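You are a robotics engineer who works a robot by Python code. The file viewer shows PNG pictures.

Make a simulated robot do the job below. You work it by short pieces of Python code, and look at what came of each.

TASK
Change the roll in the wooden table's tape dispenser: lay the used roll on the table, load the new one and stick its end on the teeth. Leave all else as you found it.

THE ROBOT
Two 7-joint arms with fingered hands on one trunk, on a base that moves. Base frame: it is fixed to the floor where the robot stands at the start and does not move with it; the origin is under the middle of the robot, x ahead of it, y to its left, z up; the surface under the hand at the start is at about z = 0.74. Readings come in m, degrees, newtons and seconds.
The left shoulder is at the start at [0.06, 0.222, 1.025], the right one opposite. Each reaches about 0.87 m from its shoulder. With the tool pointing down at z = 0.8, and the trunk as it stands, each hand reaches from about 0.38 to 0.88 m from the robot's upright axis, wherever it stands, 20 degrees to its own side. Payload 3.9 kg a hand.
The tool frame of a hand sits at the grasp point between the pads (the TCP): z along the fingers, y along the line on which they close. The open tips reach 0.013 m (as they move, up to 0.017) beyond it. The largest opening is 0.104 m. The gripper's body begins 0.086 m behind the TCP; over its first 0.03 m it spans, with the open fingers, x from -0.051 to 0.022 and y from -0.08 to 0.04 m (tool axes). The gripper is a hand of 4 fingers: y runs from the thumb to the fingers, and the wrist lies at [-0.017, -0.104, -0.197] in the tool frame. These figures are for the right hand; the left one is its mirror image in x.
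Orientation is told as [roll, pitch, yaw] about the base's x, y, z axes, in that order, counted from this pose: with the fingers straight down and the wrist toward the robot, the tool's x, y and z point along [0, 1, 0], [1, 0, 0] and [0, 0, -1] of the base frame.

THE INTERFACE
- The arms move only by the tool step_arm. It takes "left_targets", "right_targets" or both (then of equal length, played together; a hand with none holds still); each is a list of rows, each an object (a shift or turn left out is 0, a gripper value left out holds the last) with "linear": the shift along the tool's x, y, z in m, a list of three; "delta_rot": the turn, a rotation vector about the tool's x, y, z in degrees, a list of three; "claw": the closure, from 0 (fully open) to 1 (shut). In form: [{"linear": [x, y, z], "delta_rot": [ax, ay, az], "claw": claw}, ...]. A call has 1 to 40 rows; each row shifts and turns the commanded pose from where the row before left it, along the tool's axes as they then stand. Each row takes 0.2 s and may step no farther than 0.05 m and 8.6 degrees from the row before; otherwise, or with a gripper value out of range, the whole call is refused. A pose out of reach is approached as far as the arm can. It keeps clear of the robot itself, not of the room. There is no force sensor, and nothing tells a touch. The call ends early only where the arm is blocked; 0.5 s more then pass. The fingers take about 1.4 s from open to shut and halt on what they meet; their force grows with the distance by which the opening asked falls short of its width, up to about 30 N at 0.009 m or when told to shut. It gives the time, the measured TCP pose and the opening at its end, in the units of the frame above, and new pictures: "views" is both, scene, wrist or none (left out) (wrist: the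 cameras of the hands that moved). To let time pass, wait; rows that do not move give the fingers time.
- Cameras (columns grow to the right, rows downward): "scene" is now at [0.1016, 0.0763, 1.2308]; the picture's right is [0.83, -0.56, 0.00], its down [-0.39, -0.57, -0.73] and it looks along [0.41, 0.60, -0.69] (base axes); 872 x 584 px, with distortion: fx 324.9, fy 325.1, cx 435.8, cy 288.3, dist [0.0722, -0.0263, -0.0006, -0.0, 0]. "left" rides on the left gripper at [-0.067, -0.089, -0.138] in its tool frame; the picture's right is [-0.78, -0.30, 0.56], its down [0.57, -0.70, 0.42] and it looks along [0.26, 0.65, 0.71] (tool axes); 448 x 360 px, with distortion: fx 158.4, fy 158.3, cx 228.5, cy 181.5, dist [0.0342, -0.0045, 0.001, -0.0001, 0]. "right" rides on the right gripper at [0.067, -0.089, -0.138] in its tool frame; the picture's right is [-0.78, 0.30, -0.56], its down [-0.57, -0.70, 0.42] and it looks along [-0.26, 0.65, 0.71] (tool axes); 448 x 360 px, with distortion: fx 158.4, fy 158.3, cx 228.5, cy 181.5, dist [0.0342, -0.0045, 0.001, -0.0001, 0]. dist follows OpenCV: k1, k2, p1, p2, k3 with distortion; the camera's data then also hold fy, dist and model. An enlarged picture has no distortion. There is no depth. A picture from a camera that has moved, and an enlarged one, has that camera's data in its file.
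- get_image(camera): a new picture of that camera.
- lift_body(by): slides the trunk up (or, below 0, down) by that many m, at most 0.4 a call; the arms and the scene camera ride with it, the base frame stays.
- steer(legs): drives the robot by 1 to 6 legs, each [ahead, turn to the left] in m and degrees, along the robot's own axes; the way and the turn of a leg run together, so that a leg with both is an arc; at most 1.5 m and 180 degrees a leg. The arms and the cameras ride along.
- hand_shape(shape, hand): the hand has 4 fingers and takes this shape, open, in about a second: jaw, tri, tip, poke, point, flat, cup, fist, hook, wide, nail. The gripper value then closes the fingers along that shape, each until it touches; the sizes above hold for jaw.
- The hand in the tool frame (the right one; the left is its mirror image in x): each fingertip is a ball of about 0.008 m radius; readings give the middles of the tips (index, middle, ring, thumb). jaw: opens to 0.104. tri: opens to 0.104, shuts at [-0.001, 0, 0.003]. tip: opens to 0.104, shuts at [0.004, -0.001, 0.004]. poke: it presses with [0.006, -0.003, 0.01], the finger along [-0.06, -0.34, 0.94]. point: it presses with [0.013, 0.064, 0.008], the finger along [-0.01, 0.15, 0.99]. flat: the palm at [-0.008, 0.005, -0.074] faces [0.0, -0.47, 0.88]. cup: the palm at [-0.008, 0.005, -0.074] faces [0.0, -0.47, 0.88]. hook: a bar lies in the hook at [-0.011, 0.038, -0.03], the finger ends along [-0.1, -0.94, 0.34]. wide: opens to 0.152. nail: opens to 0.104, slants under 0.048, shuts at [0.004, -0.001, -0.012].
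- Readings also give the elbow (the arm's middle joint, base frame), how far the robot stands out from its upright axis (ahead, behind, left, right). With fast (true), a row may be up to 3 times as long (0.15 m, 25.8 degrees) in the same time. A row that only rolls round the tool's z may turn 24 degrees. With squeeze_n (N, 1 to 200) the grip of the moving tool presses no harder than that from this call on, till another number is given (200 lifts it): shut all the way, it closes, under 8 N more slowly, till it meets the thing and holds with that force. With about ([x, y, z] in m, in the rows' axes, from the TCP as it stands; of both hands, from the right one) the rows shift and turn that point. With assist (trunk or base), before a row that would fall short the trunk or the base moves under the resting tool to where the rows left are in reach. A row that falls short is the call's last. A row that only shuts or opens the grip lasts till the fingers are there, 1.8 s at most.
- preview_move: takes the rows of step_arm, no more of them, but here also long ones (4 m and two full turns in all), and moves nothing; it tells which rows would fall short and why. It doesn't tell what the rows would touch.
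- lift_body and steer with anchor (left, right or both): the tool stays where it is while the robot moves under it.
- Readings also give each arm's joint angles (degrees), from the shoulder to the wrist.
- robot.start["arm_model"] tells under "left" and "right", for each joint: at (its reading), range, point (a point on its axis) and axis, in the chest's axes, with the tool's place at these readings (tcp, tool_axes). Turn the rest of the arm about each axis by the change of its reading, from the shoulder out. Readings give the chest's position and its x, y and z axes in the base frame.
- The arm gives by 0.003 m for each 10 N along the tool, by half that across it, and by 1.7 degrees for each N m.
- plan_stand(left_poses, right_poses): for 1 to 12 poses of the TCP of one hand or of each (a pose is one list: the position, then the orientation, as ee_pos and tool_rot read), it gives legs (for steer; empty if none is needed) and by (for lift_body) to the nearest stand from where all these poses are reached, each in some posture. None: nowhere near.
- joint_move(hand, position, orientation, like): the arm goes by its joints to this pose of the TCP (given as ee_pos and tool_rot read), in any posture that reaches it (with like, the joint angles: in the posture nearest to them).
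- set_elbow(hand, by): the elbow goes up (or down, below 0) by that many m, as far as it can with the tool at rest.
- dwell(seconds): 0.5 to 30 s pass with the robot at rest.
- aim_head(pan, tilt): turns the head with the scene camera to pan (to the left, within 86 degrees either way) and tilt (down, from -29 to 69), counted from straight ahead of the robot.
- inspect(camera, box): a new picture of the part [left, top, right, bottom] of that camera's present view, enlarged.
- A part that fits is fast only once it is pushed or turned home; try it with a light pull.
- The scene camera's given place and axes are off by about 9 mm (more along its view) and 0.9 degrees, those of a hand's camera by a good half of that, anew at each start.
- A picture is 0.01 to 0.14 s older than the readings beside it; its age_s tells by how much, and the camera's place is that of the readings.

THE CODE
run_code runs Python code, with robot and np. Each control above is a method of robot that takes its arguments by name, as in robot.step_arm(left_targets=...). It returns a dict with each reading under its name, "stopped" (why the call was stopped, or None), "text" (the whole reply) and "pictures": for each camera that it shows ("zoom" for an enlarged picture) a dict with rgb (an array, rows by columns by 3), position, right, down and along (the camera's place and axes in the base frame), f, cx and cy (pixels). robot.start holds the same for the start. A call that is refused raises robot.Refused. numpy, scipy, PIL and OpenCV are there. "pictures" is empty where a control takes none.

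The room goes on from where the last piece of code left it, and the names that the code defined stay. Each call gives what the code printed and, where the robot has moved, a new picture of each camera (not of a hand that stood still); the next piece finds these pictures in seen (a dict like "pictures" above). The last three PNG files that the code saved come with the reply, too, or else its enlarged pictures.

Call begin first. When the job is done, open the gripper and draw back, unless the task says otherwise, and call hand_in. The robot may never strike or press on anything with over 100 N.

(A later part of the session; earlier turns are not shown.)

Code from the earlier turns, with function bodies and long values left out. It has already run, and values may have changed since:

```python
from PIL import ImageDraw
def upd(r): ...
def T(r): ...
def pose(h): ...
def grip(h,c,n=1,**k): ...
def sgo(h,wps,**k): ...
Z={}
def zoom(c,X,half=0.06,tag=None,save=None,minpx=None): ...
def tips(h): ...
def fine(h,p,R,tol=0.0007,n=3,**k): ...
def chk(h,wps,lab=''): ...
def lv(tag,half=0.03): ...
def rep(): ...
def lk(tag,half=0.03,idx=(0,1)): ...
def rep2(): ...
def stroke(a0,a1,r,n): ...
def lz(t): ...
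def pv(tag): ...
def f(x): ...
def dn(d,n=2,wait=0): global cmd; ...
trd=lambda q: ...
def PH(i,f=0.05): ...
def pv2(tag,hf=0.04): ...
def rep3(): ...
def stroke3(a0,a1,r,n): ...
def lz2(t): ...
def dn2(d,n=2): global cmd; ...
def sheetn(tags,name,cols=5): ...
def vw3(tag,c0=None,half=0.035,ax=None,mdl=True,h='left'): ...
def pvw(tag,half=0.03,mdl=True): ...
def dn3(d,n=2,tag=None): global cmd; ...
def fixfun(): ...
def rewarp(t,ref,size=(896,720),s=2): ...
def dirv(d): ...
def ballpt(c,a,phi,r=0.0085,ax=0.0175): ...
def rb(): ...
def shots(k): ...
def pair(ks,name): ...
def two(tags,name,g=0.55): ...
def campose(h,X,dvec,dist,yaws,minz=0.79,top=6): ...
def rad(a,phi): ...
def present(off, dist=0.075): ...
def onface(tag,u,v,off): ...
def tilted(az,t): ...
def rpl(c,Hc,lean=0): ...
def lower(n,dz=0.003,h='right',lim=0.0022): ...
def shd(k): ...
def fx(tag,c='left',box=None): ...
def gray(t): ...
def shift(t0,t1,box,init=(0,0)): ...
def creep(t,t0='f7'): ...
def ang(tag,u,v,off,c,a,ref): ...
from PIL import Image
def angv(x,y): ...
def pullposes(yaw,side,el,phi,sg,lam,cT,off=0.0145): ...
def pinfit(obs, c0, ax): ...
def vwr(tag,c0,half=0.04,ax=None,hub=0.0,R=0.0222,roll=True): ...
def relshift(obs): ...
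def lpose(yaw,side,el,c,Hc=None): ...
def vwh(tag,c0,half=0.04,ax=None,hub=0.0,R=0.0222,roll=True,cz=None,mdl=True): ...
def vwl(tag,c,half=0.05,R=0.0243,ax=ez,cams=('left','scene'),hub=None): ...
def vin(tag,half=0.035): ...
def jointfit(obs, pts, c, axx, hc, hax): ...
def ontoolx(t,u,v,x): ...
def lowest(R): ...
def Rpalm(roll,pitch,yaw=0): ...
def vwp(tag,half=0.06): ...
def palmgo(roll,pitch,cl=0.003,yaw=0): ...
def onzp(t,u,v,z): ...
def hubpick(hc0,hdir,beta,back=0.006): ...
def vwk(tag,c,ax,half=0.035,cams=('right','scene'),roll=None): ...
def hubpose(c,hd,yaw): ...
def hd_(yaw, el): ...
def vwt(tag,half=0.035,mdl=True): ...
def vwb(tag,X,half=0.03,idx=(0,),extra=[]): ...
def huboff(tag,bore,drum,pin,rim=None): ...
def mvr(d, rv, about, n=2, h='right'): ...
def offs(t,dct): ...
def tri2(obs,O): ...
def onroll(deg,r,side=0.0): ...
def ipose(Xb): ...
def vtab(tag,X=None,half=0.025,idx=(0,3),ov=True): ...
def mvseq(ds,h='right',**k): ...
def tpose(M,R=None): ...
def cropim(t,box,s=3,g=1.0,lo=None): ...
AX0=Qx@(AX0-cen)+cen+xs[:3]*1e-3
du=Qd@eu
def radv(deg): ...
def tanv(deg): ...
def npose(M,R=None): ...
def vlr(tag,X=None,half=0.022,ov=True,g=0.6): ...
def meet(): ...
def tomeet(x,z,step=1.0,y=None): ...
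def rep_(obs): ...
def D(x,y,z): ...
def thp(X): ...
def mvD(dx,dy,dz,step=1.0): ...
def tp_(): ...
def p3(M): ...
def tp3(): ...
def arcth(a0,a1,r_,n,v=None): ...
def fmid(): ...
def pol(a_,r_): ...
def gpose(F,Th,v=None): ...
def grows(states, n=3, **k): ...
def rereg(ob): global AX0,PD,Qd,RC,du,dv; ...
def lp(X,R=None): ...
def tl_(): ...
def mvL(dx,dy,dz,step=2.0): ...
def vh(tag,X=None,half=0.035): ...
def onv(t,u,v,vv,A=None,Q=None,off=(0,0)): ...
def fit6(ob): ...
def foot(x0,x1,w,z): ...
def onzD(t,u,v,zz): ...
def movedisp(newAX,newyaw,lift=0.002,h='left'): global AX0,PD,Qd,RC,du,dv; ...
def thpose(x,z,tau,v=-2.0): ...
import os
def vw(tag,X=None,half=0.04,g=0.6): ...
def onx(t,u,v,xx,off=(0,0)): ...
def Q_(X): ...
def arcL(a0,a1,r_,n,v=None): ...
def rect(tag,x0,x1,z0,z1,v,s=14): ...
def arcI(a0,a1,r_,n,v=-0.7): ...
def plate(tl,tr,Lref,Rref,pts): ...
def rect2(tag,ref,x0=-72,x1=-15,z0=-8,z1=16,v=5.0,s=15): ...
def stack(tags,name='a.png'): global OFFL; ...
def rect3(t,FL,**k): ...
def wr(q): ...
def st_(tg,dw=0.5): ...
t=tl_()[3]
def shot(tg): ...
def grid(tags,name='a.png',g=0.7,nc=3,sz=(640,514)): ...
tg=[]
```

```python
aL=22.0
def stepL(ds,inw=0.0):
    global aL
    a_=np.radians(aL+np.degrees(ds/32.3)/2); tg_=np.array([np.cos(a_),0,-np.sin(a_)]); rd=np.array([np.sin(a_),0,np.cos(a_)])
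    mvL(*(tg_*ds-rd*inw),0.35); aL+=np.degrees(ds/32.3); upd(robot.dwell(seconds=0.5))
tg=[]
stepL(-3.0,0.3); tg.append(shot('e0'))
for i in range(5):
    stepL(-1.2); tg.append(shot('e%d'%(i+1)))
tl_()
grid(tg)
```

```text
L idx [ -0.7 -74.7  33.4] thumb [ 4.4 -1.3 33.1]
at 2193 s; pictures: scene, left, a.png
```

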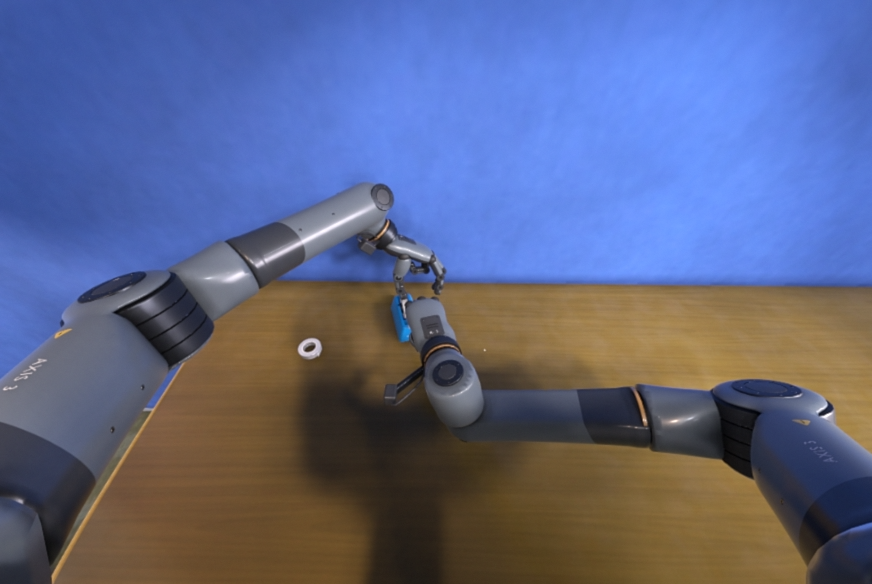

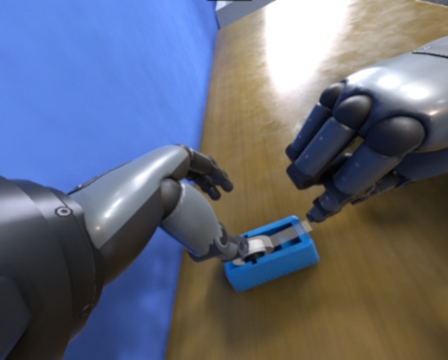

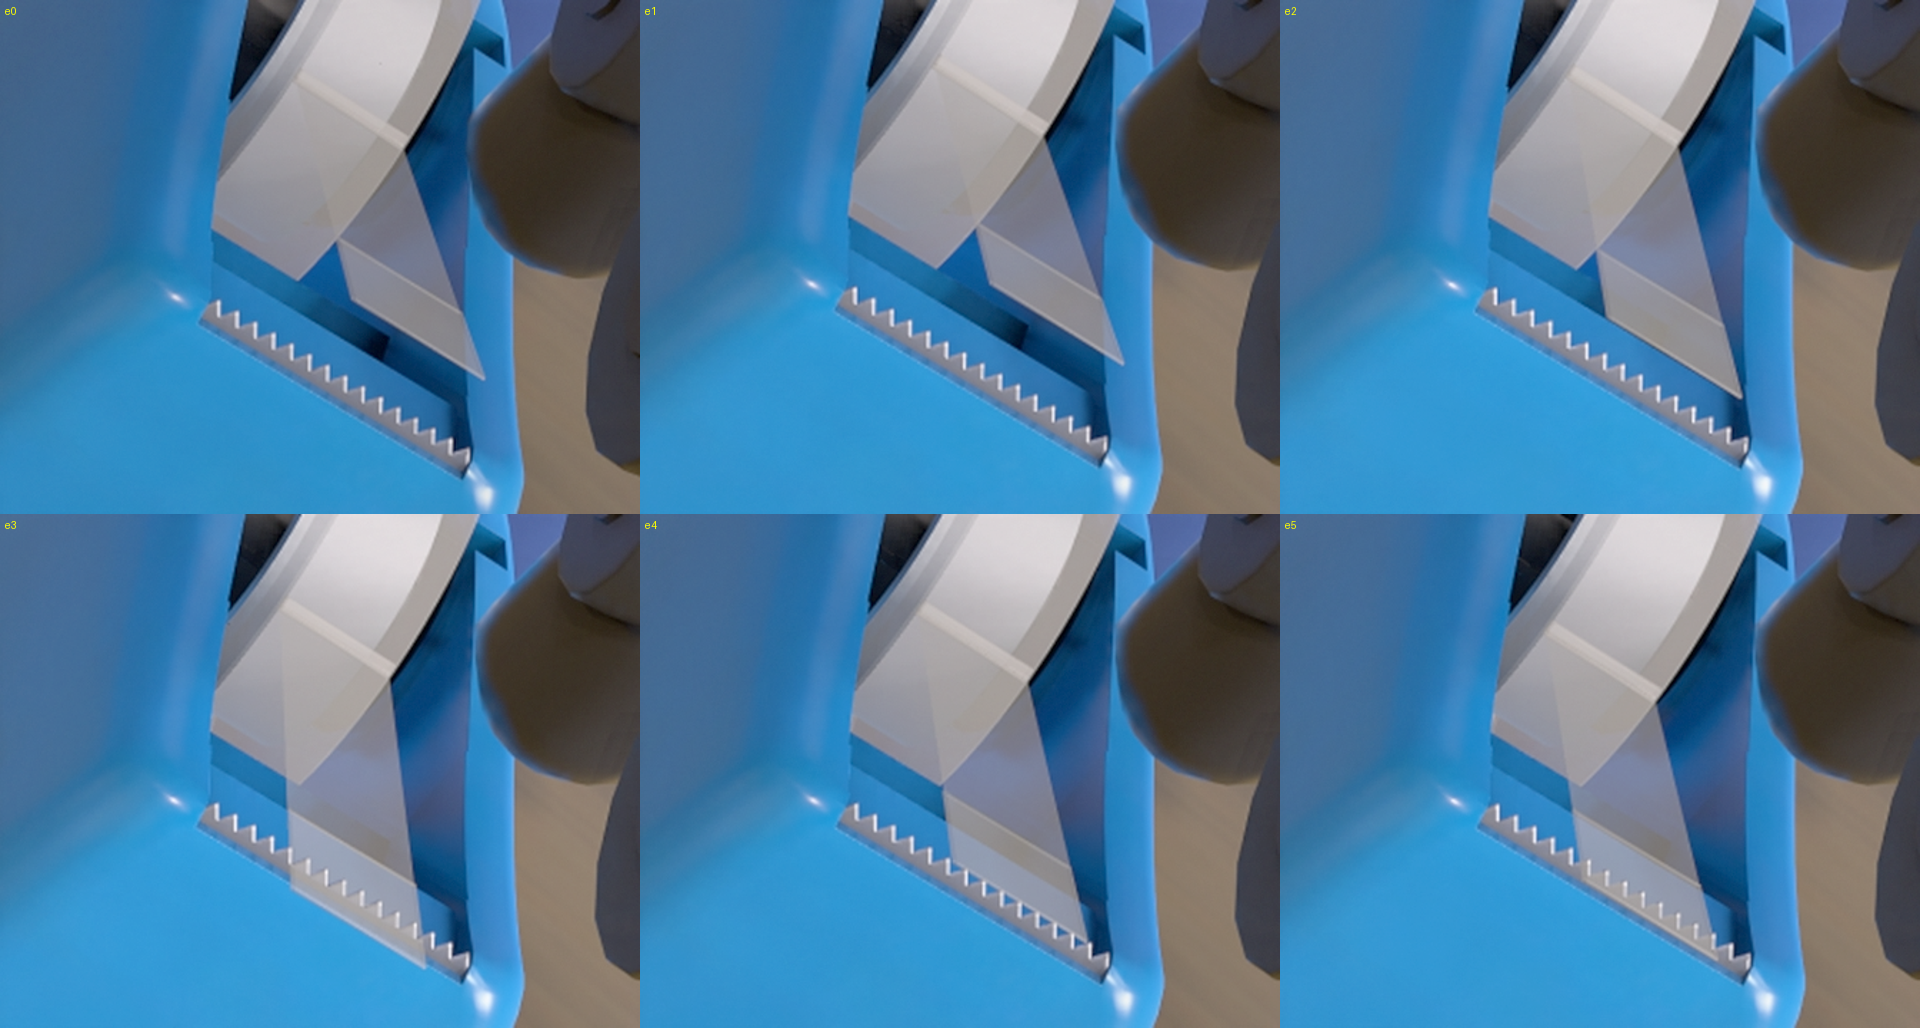

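```python
tg=[]
stepL(-1.2); tg.append(shot('f0'))
for i in range(5):
    stepL(0.6); tg.append(shot('f%d'%(i+1)))
tl_()
grid(tg)
```

```text
L idx [  0.9 -73.7  33.9] thumb [ 5.7  0.4 32.4]
at 2199 s; pictures: scene, a.png
```

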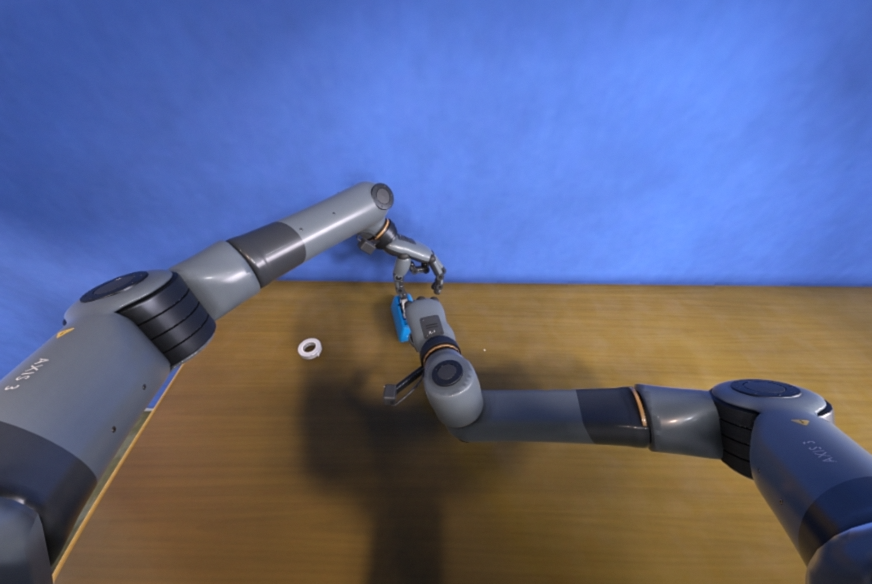

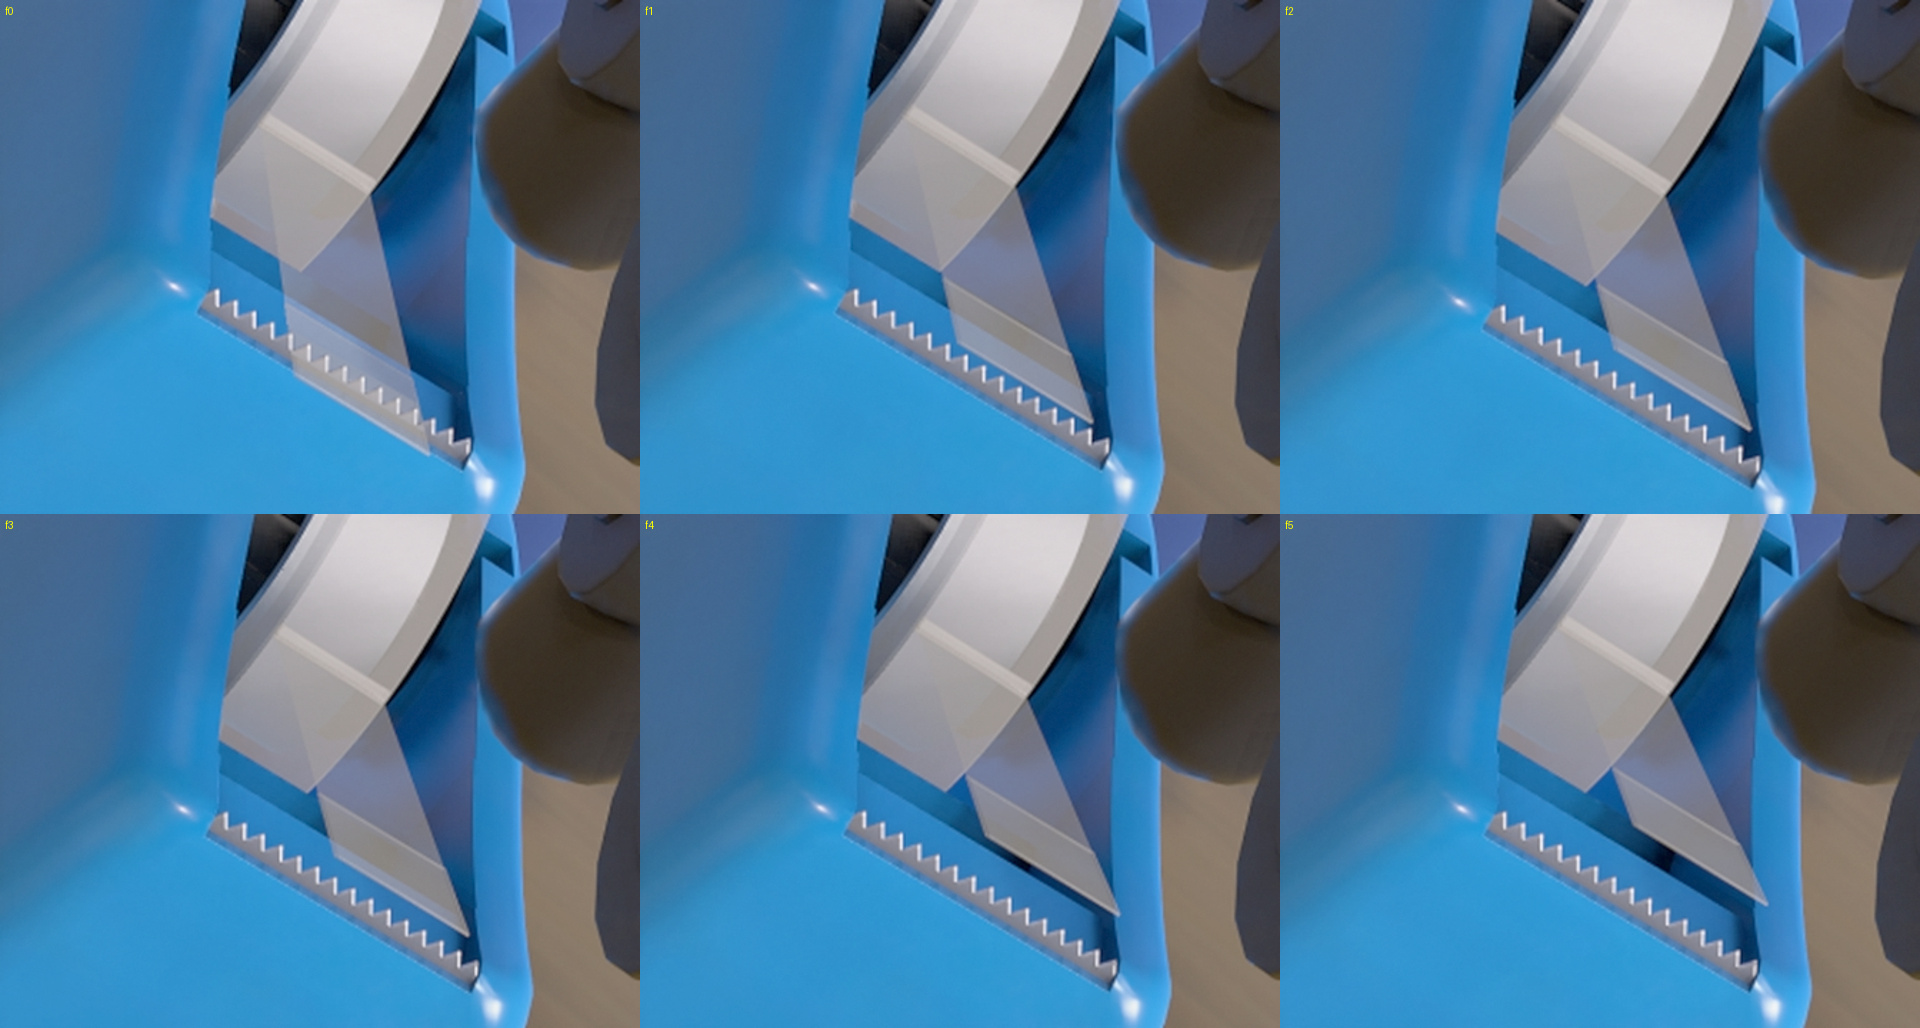

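```python
stepL(0.8)
t=Q_(tips('right')[0]); mvD(-61-t[0],-0.4-t[1],31-t[2],2.0); t=Q_(tips('right')[0]); print(t.round(1))
mvD(-61-t[0],-0.4-t[1],17-t[2],0.9); t=Q_(tips('right')[0]); print(t.round(1)); z0=(pose('right')[0][2]-AX0[2])*1e3
vw('g0',D(-50,0,8),0.03)
```

```text
[-62.1  -0.4  30.8]
[-61.1  -0.4  16.3]
at 2206 s; pictures: scene, right, a.png
```

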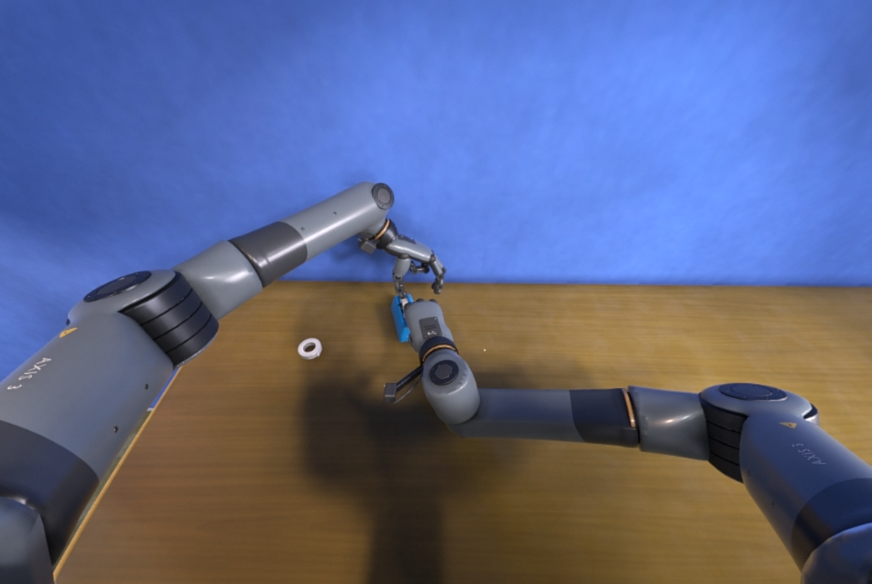

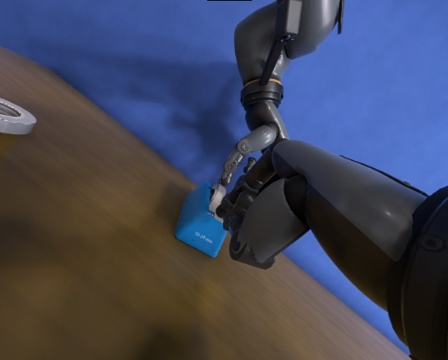

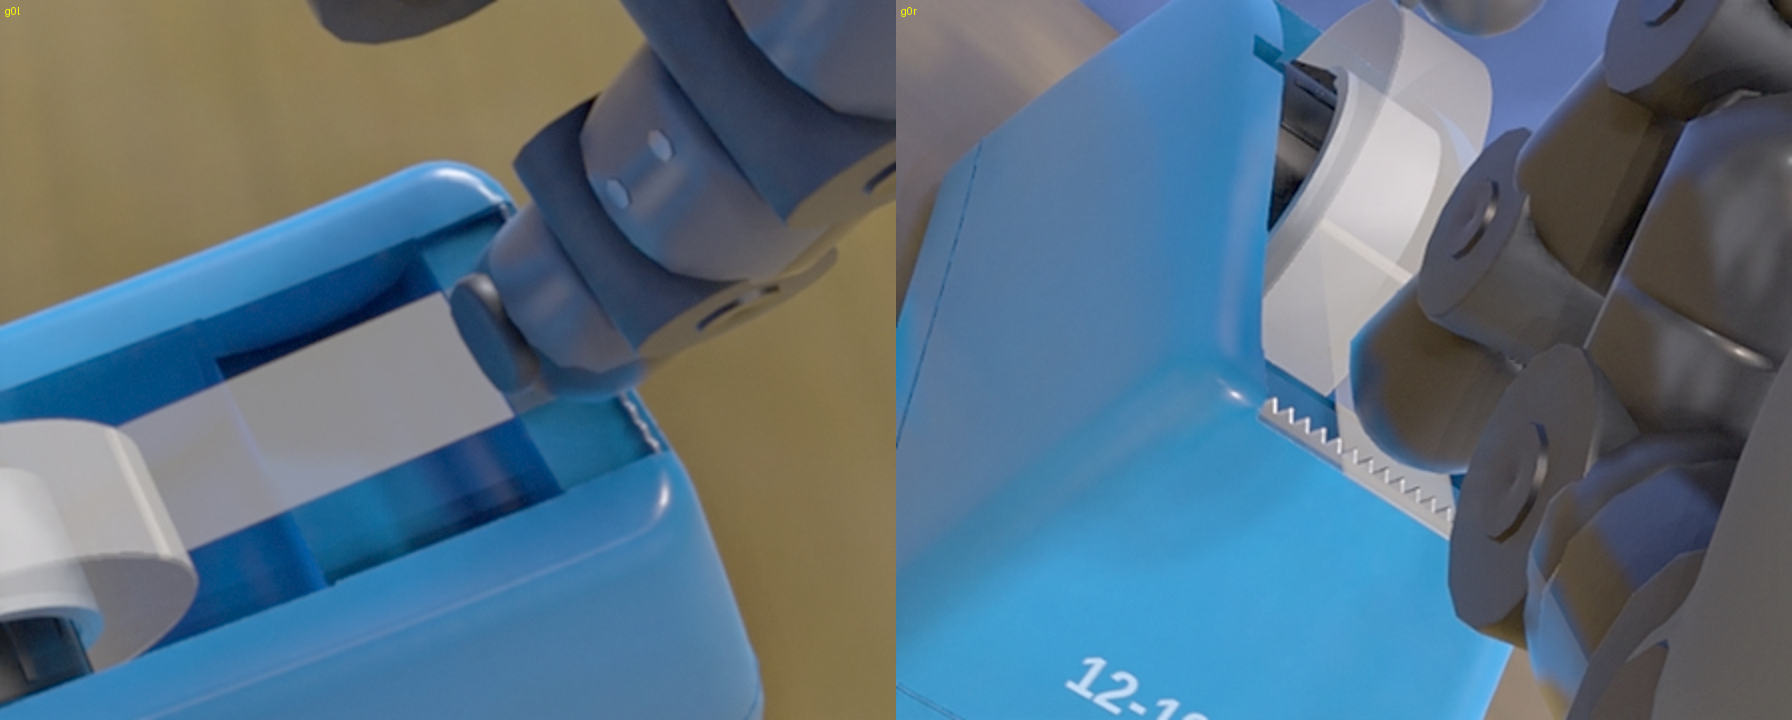

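```python
mvD(0,0,-4,0.65); print(Q_(tips('right')[0]).round(1))
mvD(0,0,-3.5,0.5); upd(robot.dwell(seconds=2.5)); print(Q_(tips('right')[0]).round(1),round(z0-(pose('right')[0][2]-AX0[2])*1e3,1))
vw('g1',D(-50,0,8),0.03); os.rename('a.png','b.png')
mvD(0,0,11,0.8); mvD(-13,0,16,3.0); upd(robot.dwell(seconds=0.5))
tg=[shot('i0')]
for i in range(2):
    stepL(0.6); tg.append(shot('i%d'%(i+1)))
grid(tg)
```

```text
[-61.4  -0.7  12.2]
[-60.4  -0.   12.7] 3.0
at 2221 s; pictures: scene, right, b.png, a.png
```

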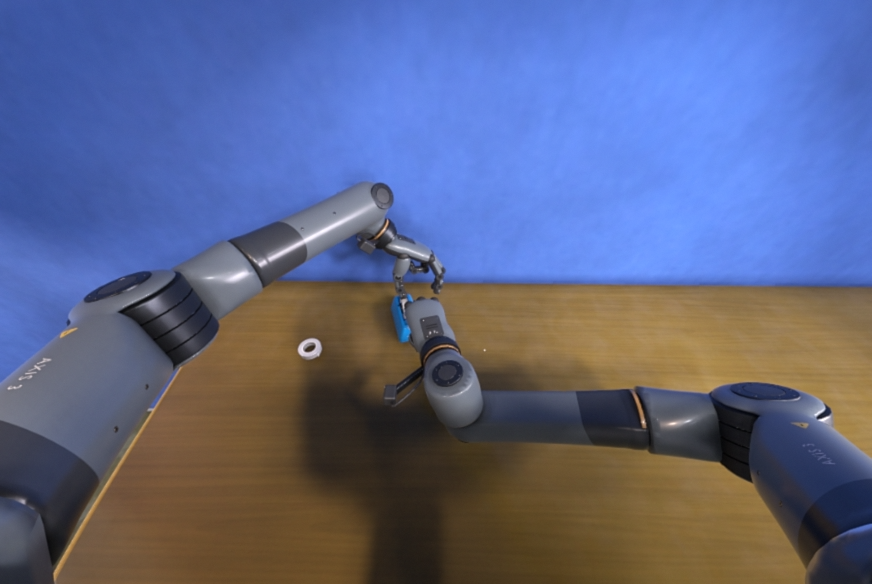

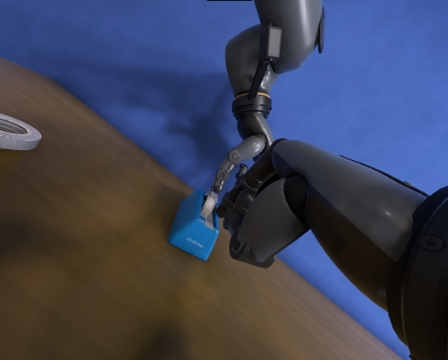

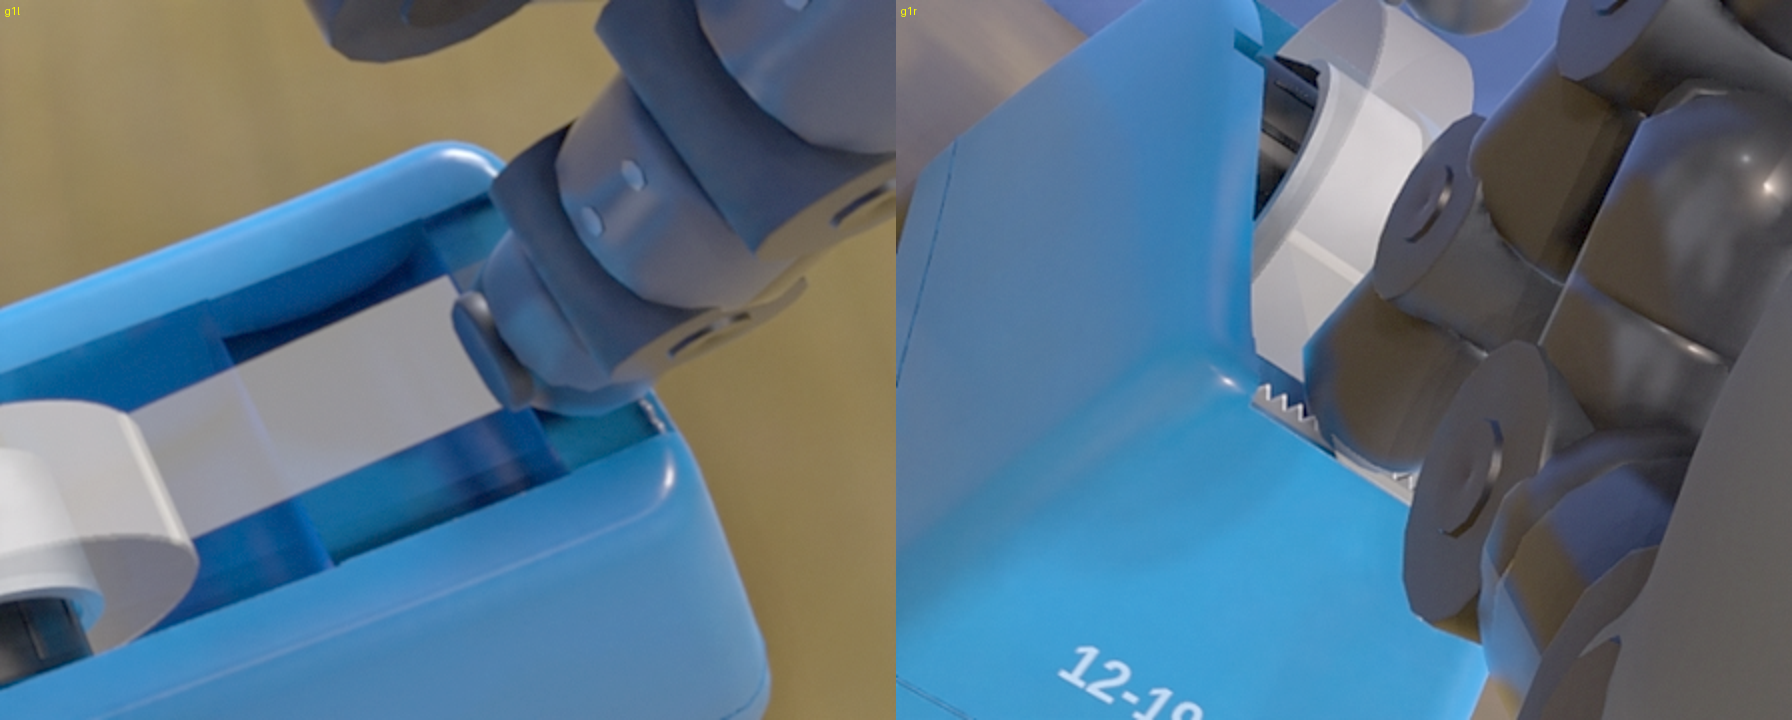

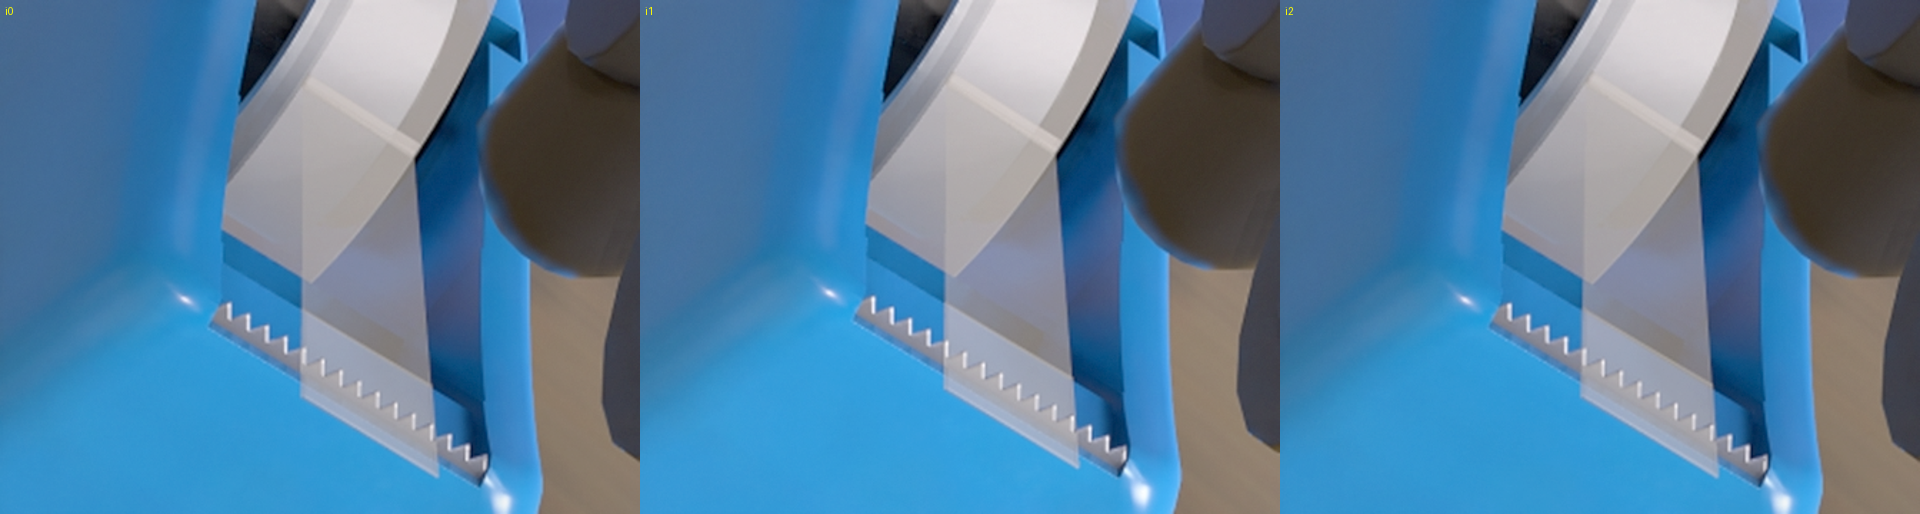

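```python
tg=[]; tl_()
for i in range(3):
    stepL(0.6); tg.append(shot('j%d'%i)); tl_()
zoom('right',D(5,0,30),0.019,'j3',minpx=9); zoom('left',D(-55,0,6),0.02,'j4',minpx=9)
grid(tg+['j3','j4'])
```

```text
L idx [  3.2 -74.7  33.2] thumb [ 8.2 -1.4 31.5]
L idx [  3.3 -74.9  33.1] thumb [ 8.2 -1.7 31.4]
L idx [  3.4 -75.2  33. ] thumb [ 8.3 -2.  31.4]
L idx [  4.9 -74.2  31. ] thumb [ 9.7 -0.9 30.9]
at 2224 s; pictures: scene, a.png
```

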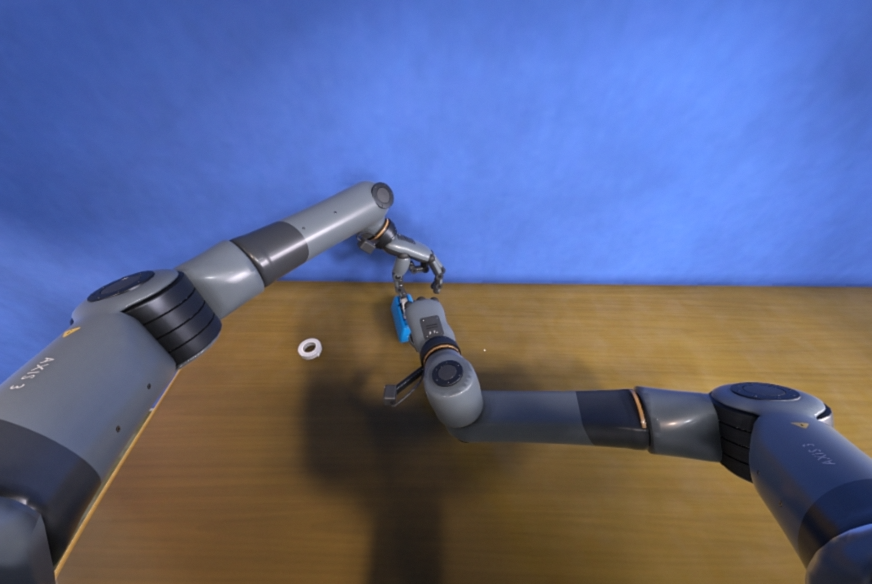

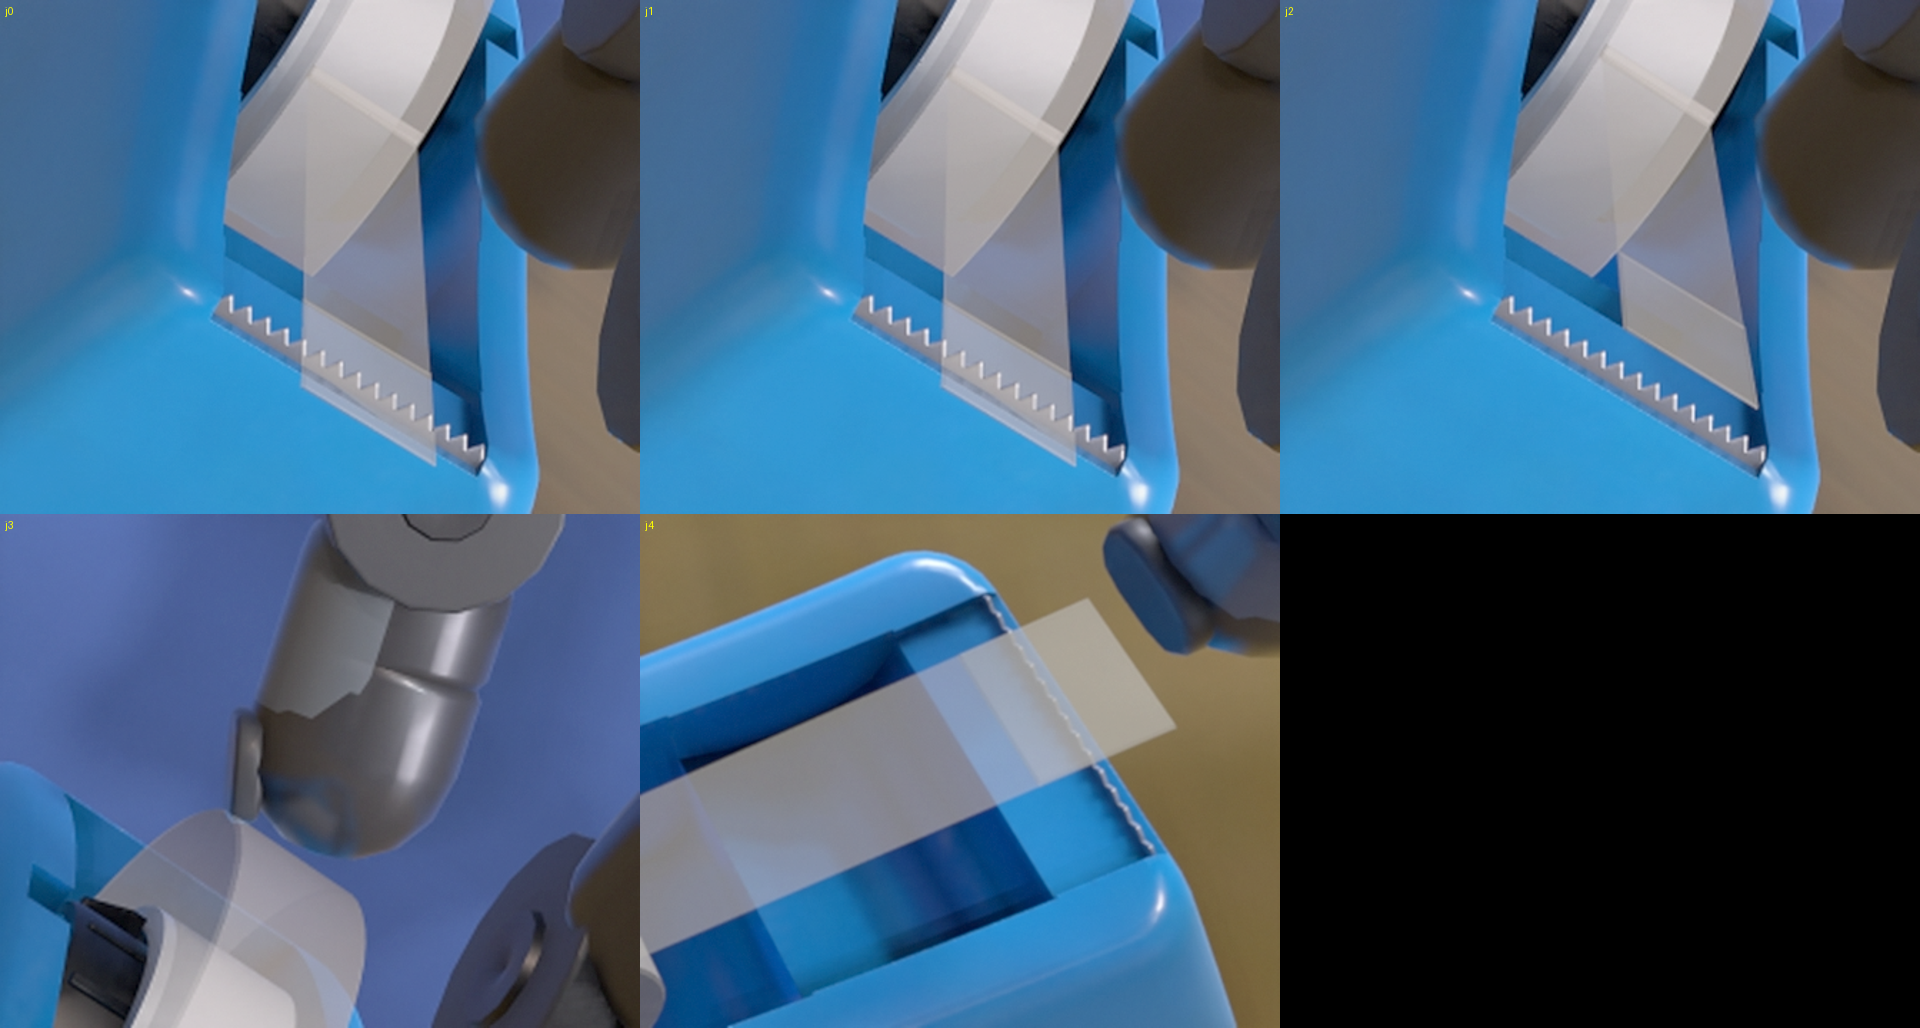

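```python
t=Q_(tips('right')[0]); mvD(-60.3-t[0],-0.4-t[1],30-t[2],2.0); t=Q_(tips('right')[0]); print(t.round(1))
mvD(-60.3-t[0],-0.4-t[1],16.3-t[2],0.9); t=Q_(tips('right')[0]); print(t.round(1)); z0=(pose('right')[0][2]-AX0[2])*1e3
mvD(0,0,-4,0.65); print(Q_(tips('right')[0]).round(1))
mvD(0,0,-3.5,0.5); upd(robot.dwell(seconds=1.0)); print(Q_(tips('right')[0]).round(1),round(z0-(pose('right')[0][2]-AX0[2])*1e3,1))
mvL(2.5,0,8,1.0); t=tl_()[3]
mvL(15-t[0],37-t[1],42-t[2],4.0); t=tl_()[3]
mvL(15-t[0],37-t[1],-7-t[2],4.0); t=tl_()[3]
vw('k0',D(-40,0,8),0.04)
```

```text
[-58.9  -2.1  30.1]
[-60.6   0.4  17. ]
[-62.9   0.4  13.1]
[-62.6   0.8  12.1] 4.9
L idx [  5.4 -73.7  37.5] thumb [10.2 -0.2 35.1]
L idx [ 12.7 -36.9  44.1] thumb [17.7 36.5 41.7]
L idx [  9.7 -36.1  -4.1] thumb [14.5 37.3 -6.5]
at 2243 s; pictures: scene, right, left, a.png
```

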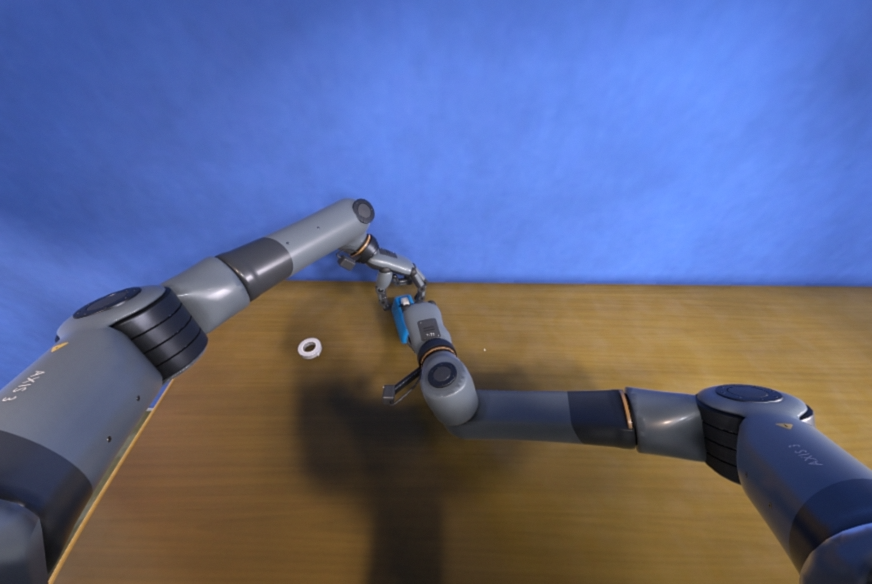

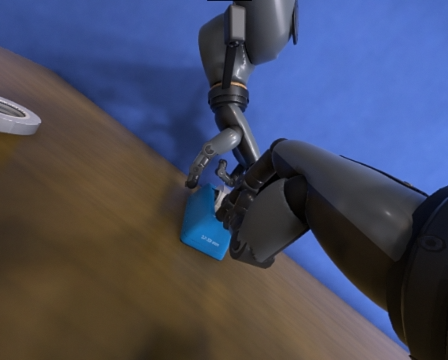

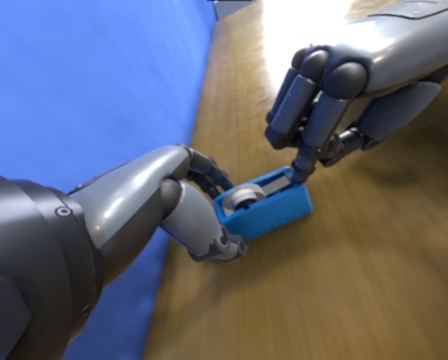

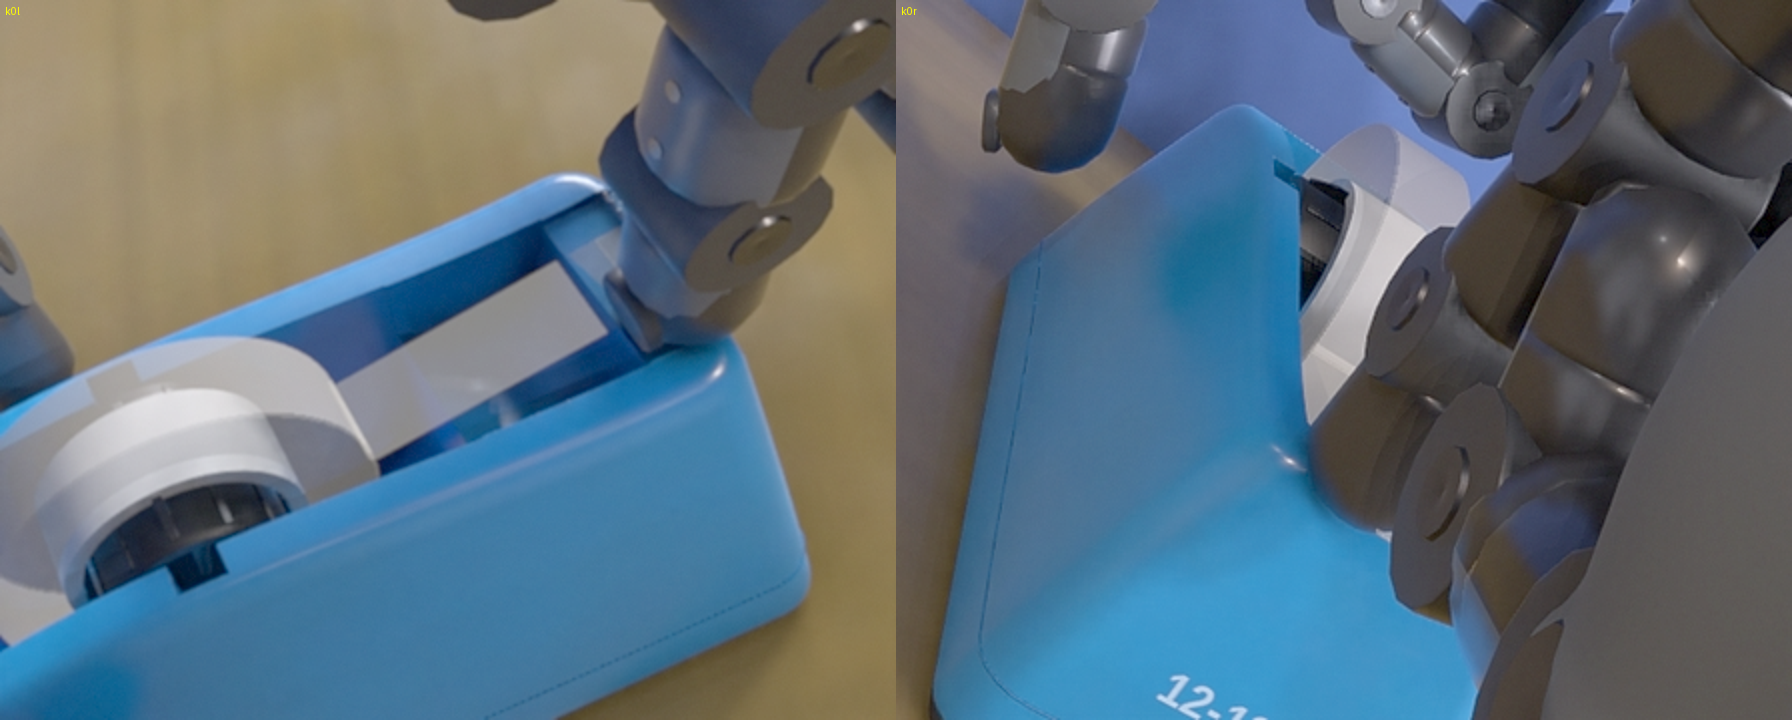

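```python
mvD(0,0,12,0.8); mvD(-13,0,16,3.0); upd(robot.dwell(seconds=0.5))
vw('k1',D(-28,0,8),0.045)
```

```text
at 2251 s; pictures: scene, right, a.png
```

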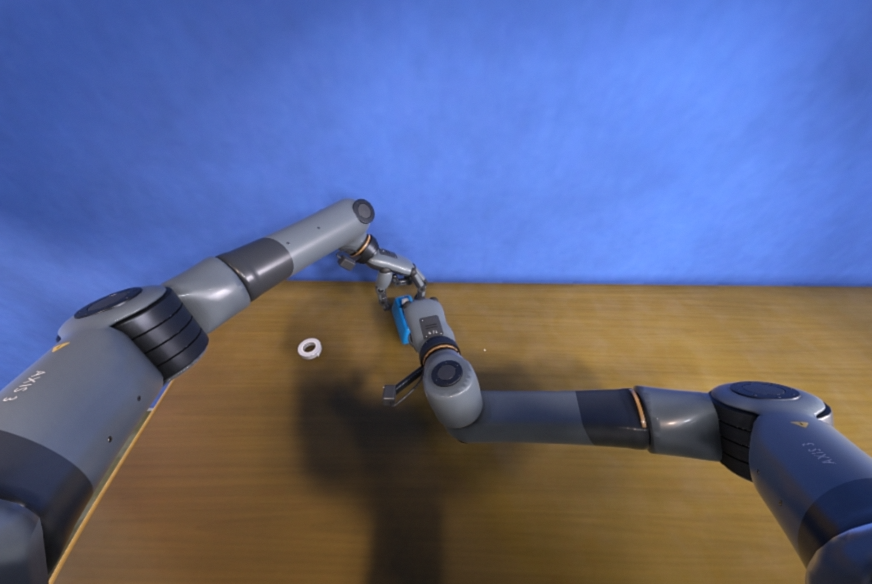

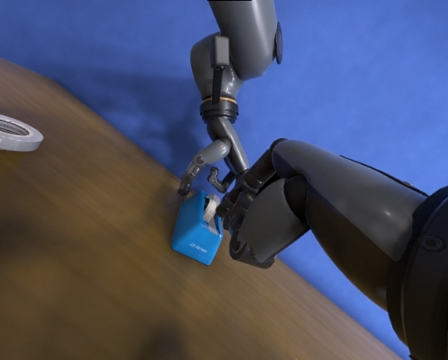

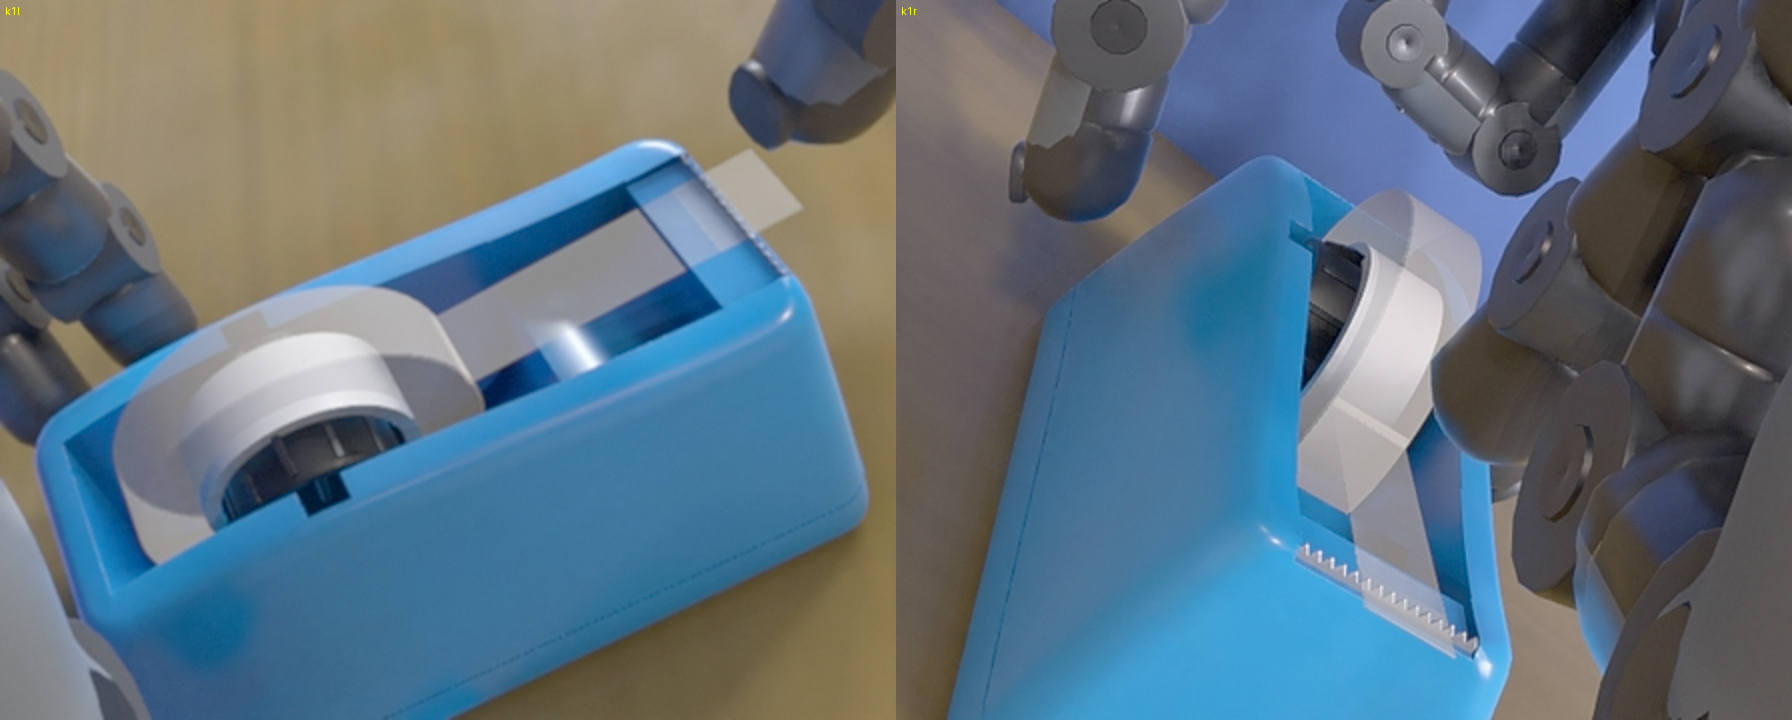

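```python
ob=[('k1l','TR',(686,158)),('k1l','TL',(786,273)),('k1l','FR',(630,190)),('k1l','FL',(723,307)),('k1l','SLf',(351,498)),('k1l','SLb',(310,516)),('k1l','A',(110,594)),('k1l','B',(66,444)),
    ('k1r','TL',(410,545)),('k1r','TR',(581,639)),('k1r','SLb',(396,221)),('k1r','SLf',(394,238)),('k1r','A',(408,176))]
rereg(ob)
yaw=np.degrees(np.arctan2(du[1],du[0]))
mvD(-25,-20,15,5.0)
p,R=pose('left'); Rg=T([0,0,-90+yaw+4]); pg=D(-8,0,-4)
wps=[(D(12,0,22),R),(D(-8,0,22),Rg),(D(-8,0,4),Rg)]
chk('left',wps+[(pg,Rg),(np.array([0.799,0.1566,0.772]),T([0,0,-86]))])
sgo('left',wps,step=0.007,rstep=3,claw=0.35); fine('left',pg,Rg,step=0.004)
print(Q_(tips('left')).round(1))
vw('k2',D(-20,0,10),0.06)
```

```text
disp shift [-6.06 -1.63 -1.54  3.93] rms 2.74
[0.7574 0.1445 0.7757] 18.6
 left [ 62.  32. -57.  60. 100. -65. -60.] err 0.0 elb [0.49 0.39 1.04] maxflex 93.0 min|q6| 47.0
left pos [0.7486 0.1398 0.7801] rpy [ -0.2   0.3 -67.3] gap 0.0661 q [57.7, 47.6, -66.4, 91.5, 84.4, -46.7, -19.2] elbow [0.4512 0.4589 1.0465] t 2257.3
left pos [0.7486 0.1419 0.7717] rpy [ -0.5  -0.3 -67.2] gap 0.0661 q [56.9, 47.2, -66.3, 90.5, 84.7, -46.0, -20.4] elbow [0.4509 0.4588 1.0415] t 2259.3
[[-17.1 -41.4  -7.5]
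 [  4.6 -41.2  -8.4]
 [ 20.7   9.6  49.9]
 [-12.   42.3  -7.5]]
at 2259 s; pictures: scene, right, left, a.png
```

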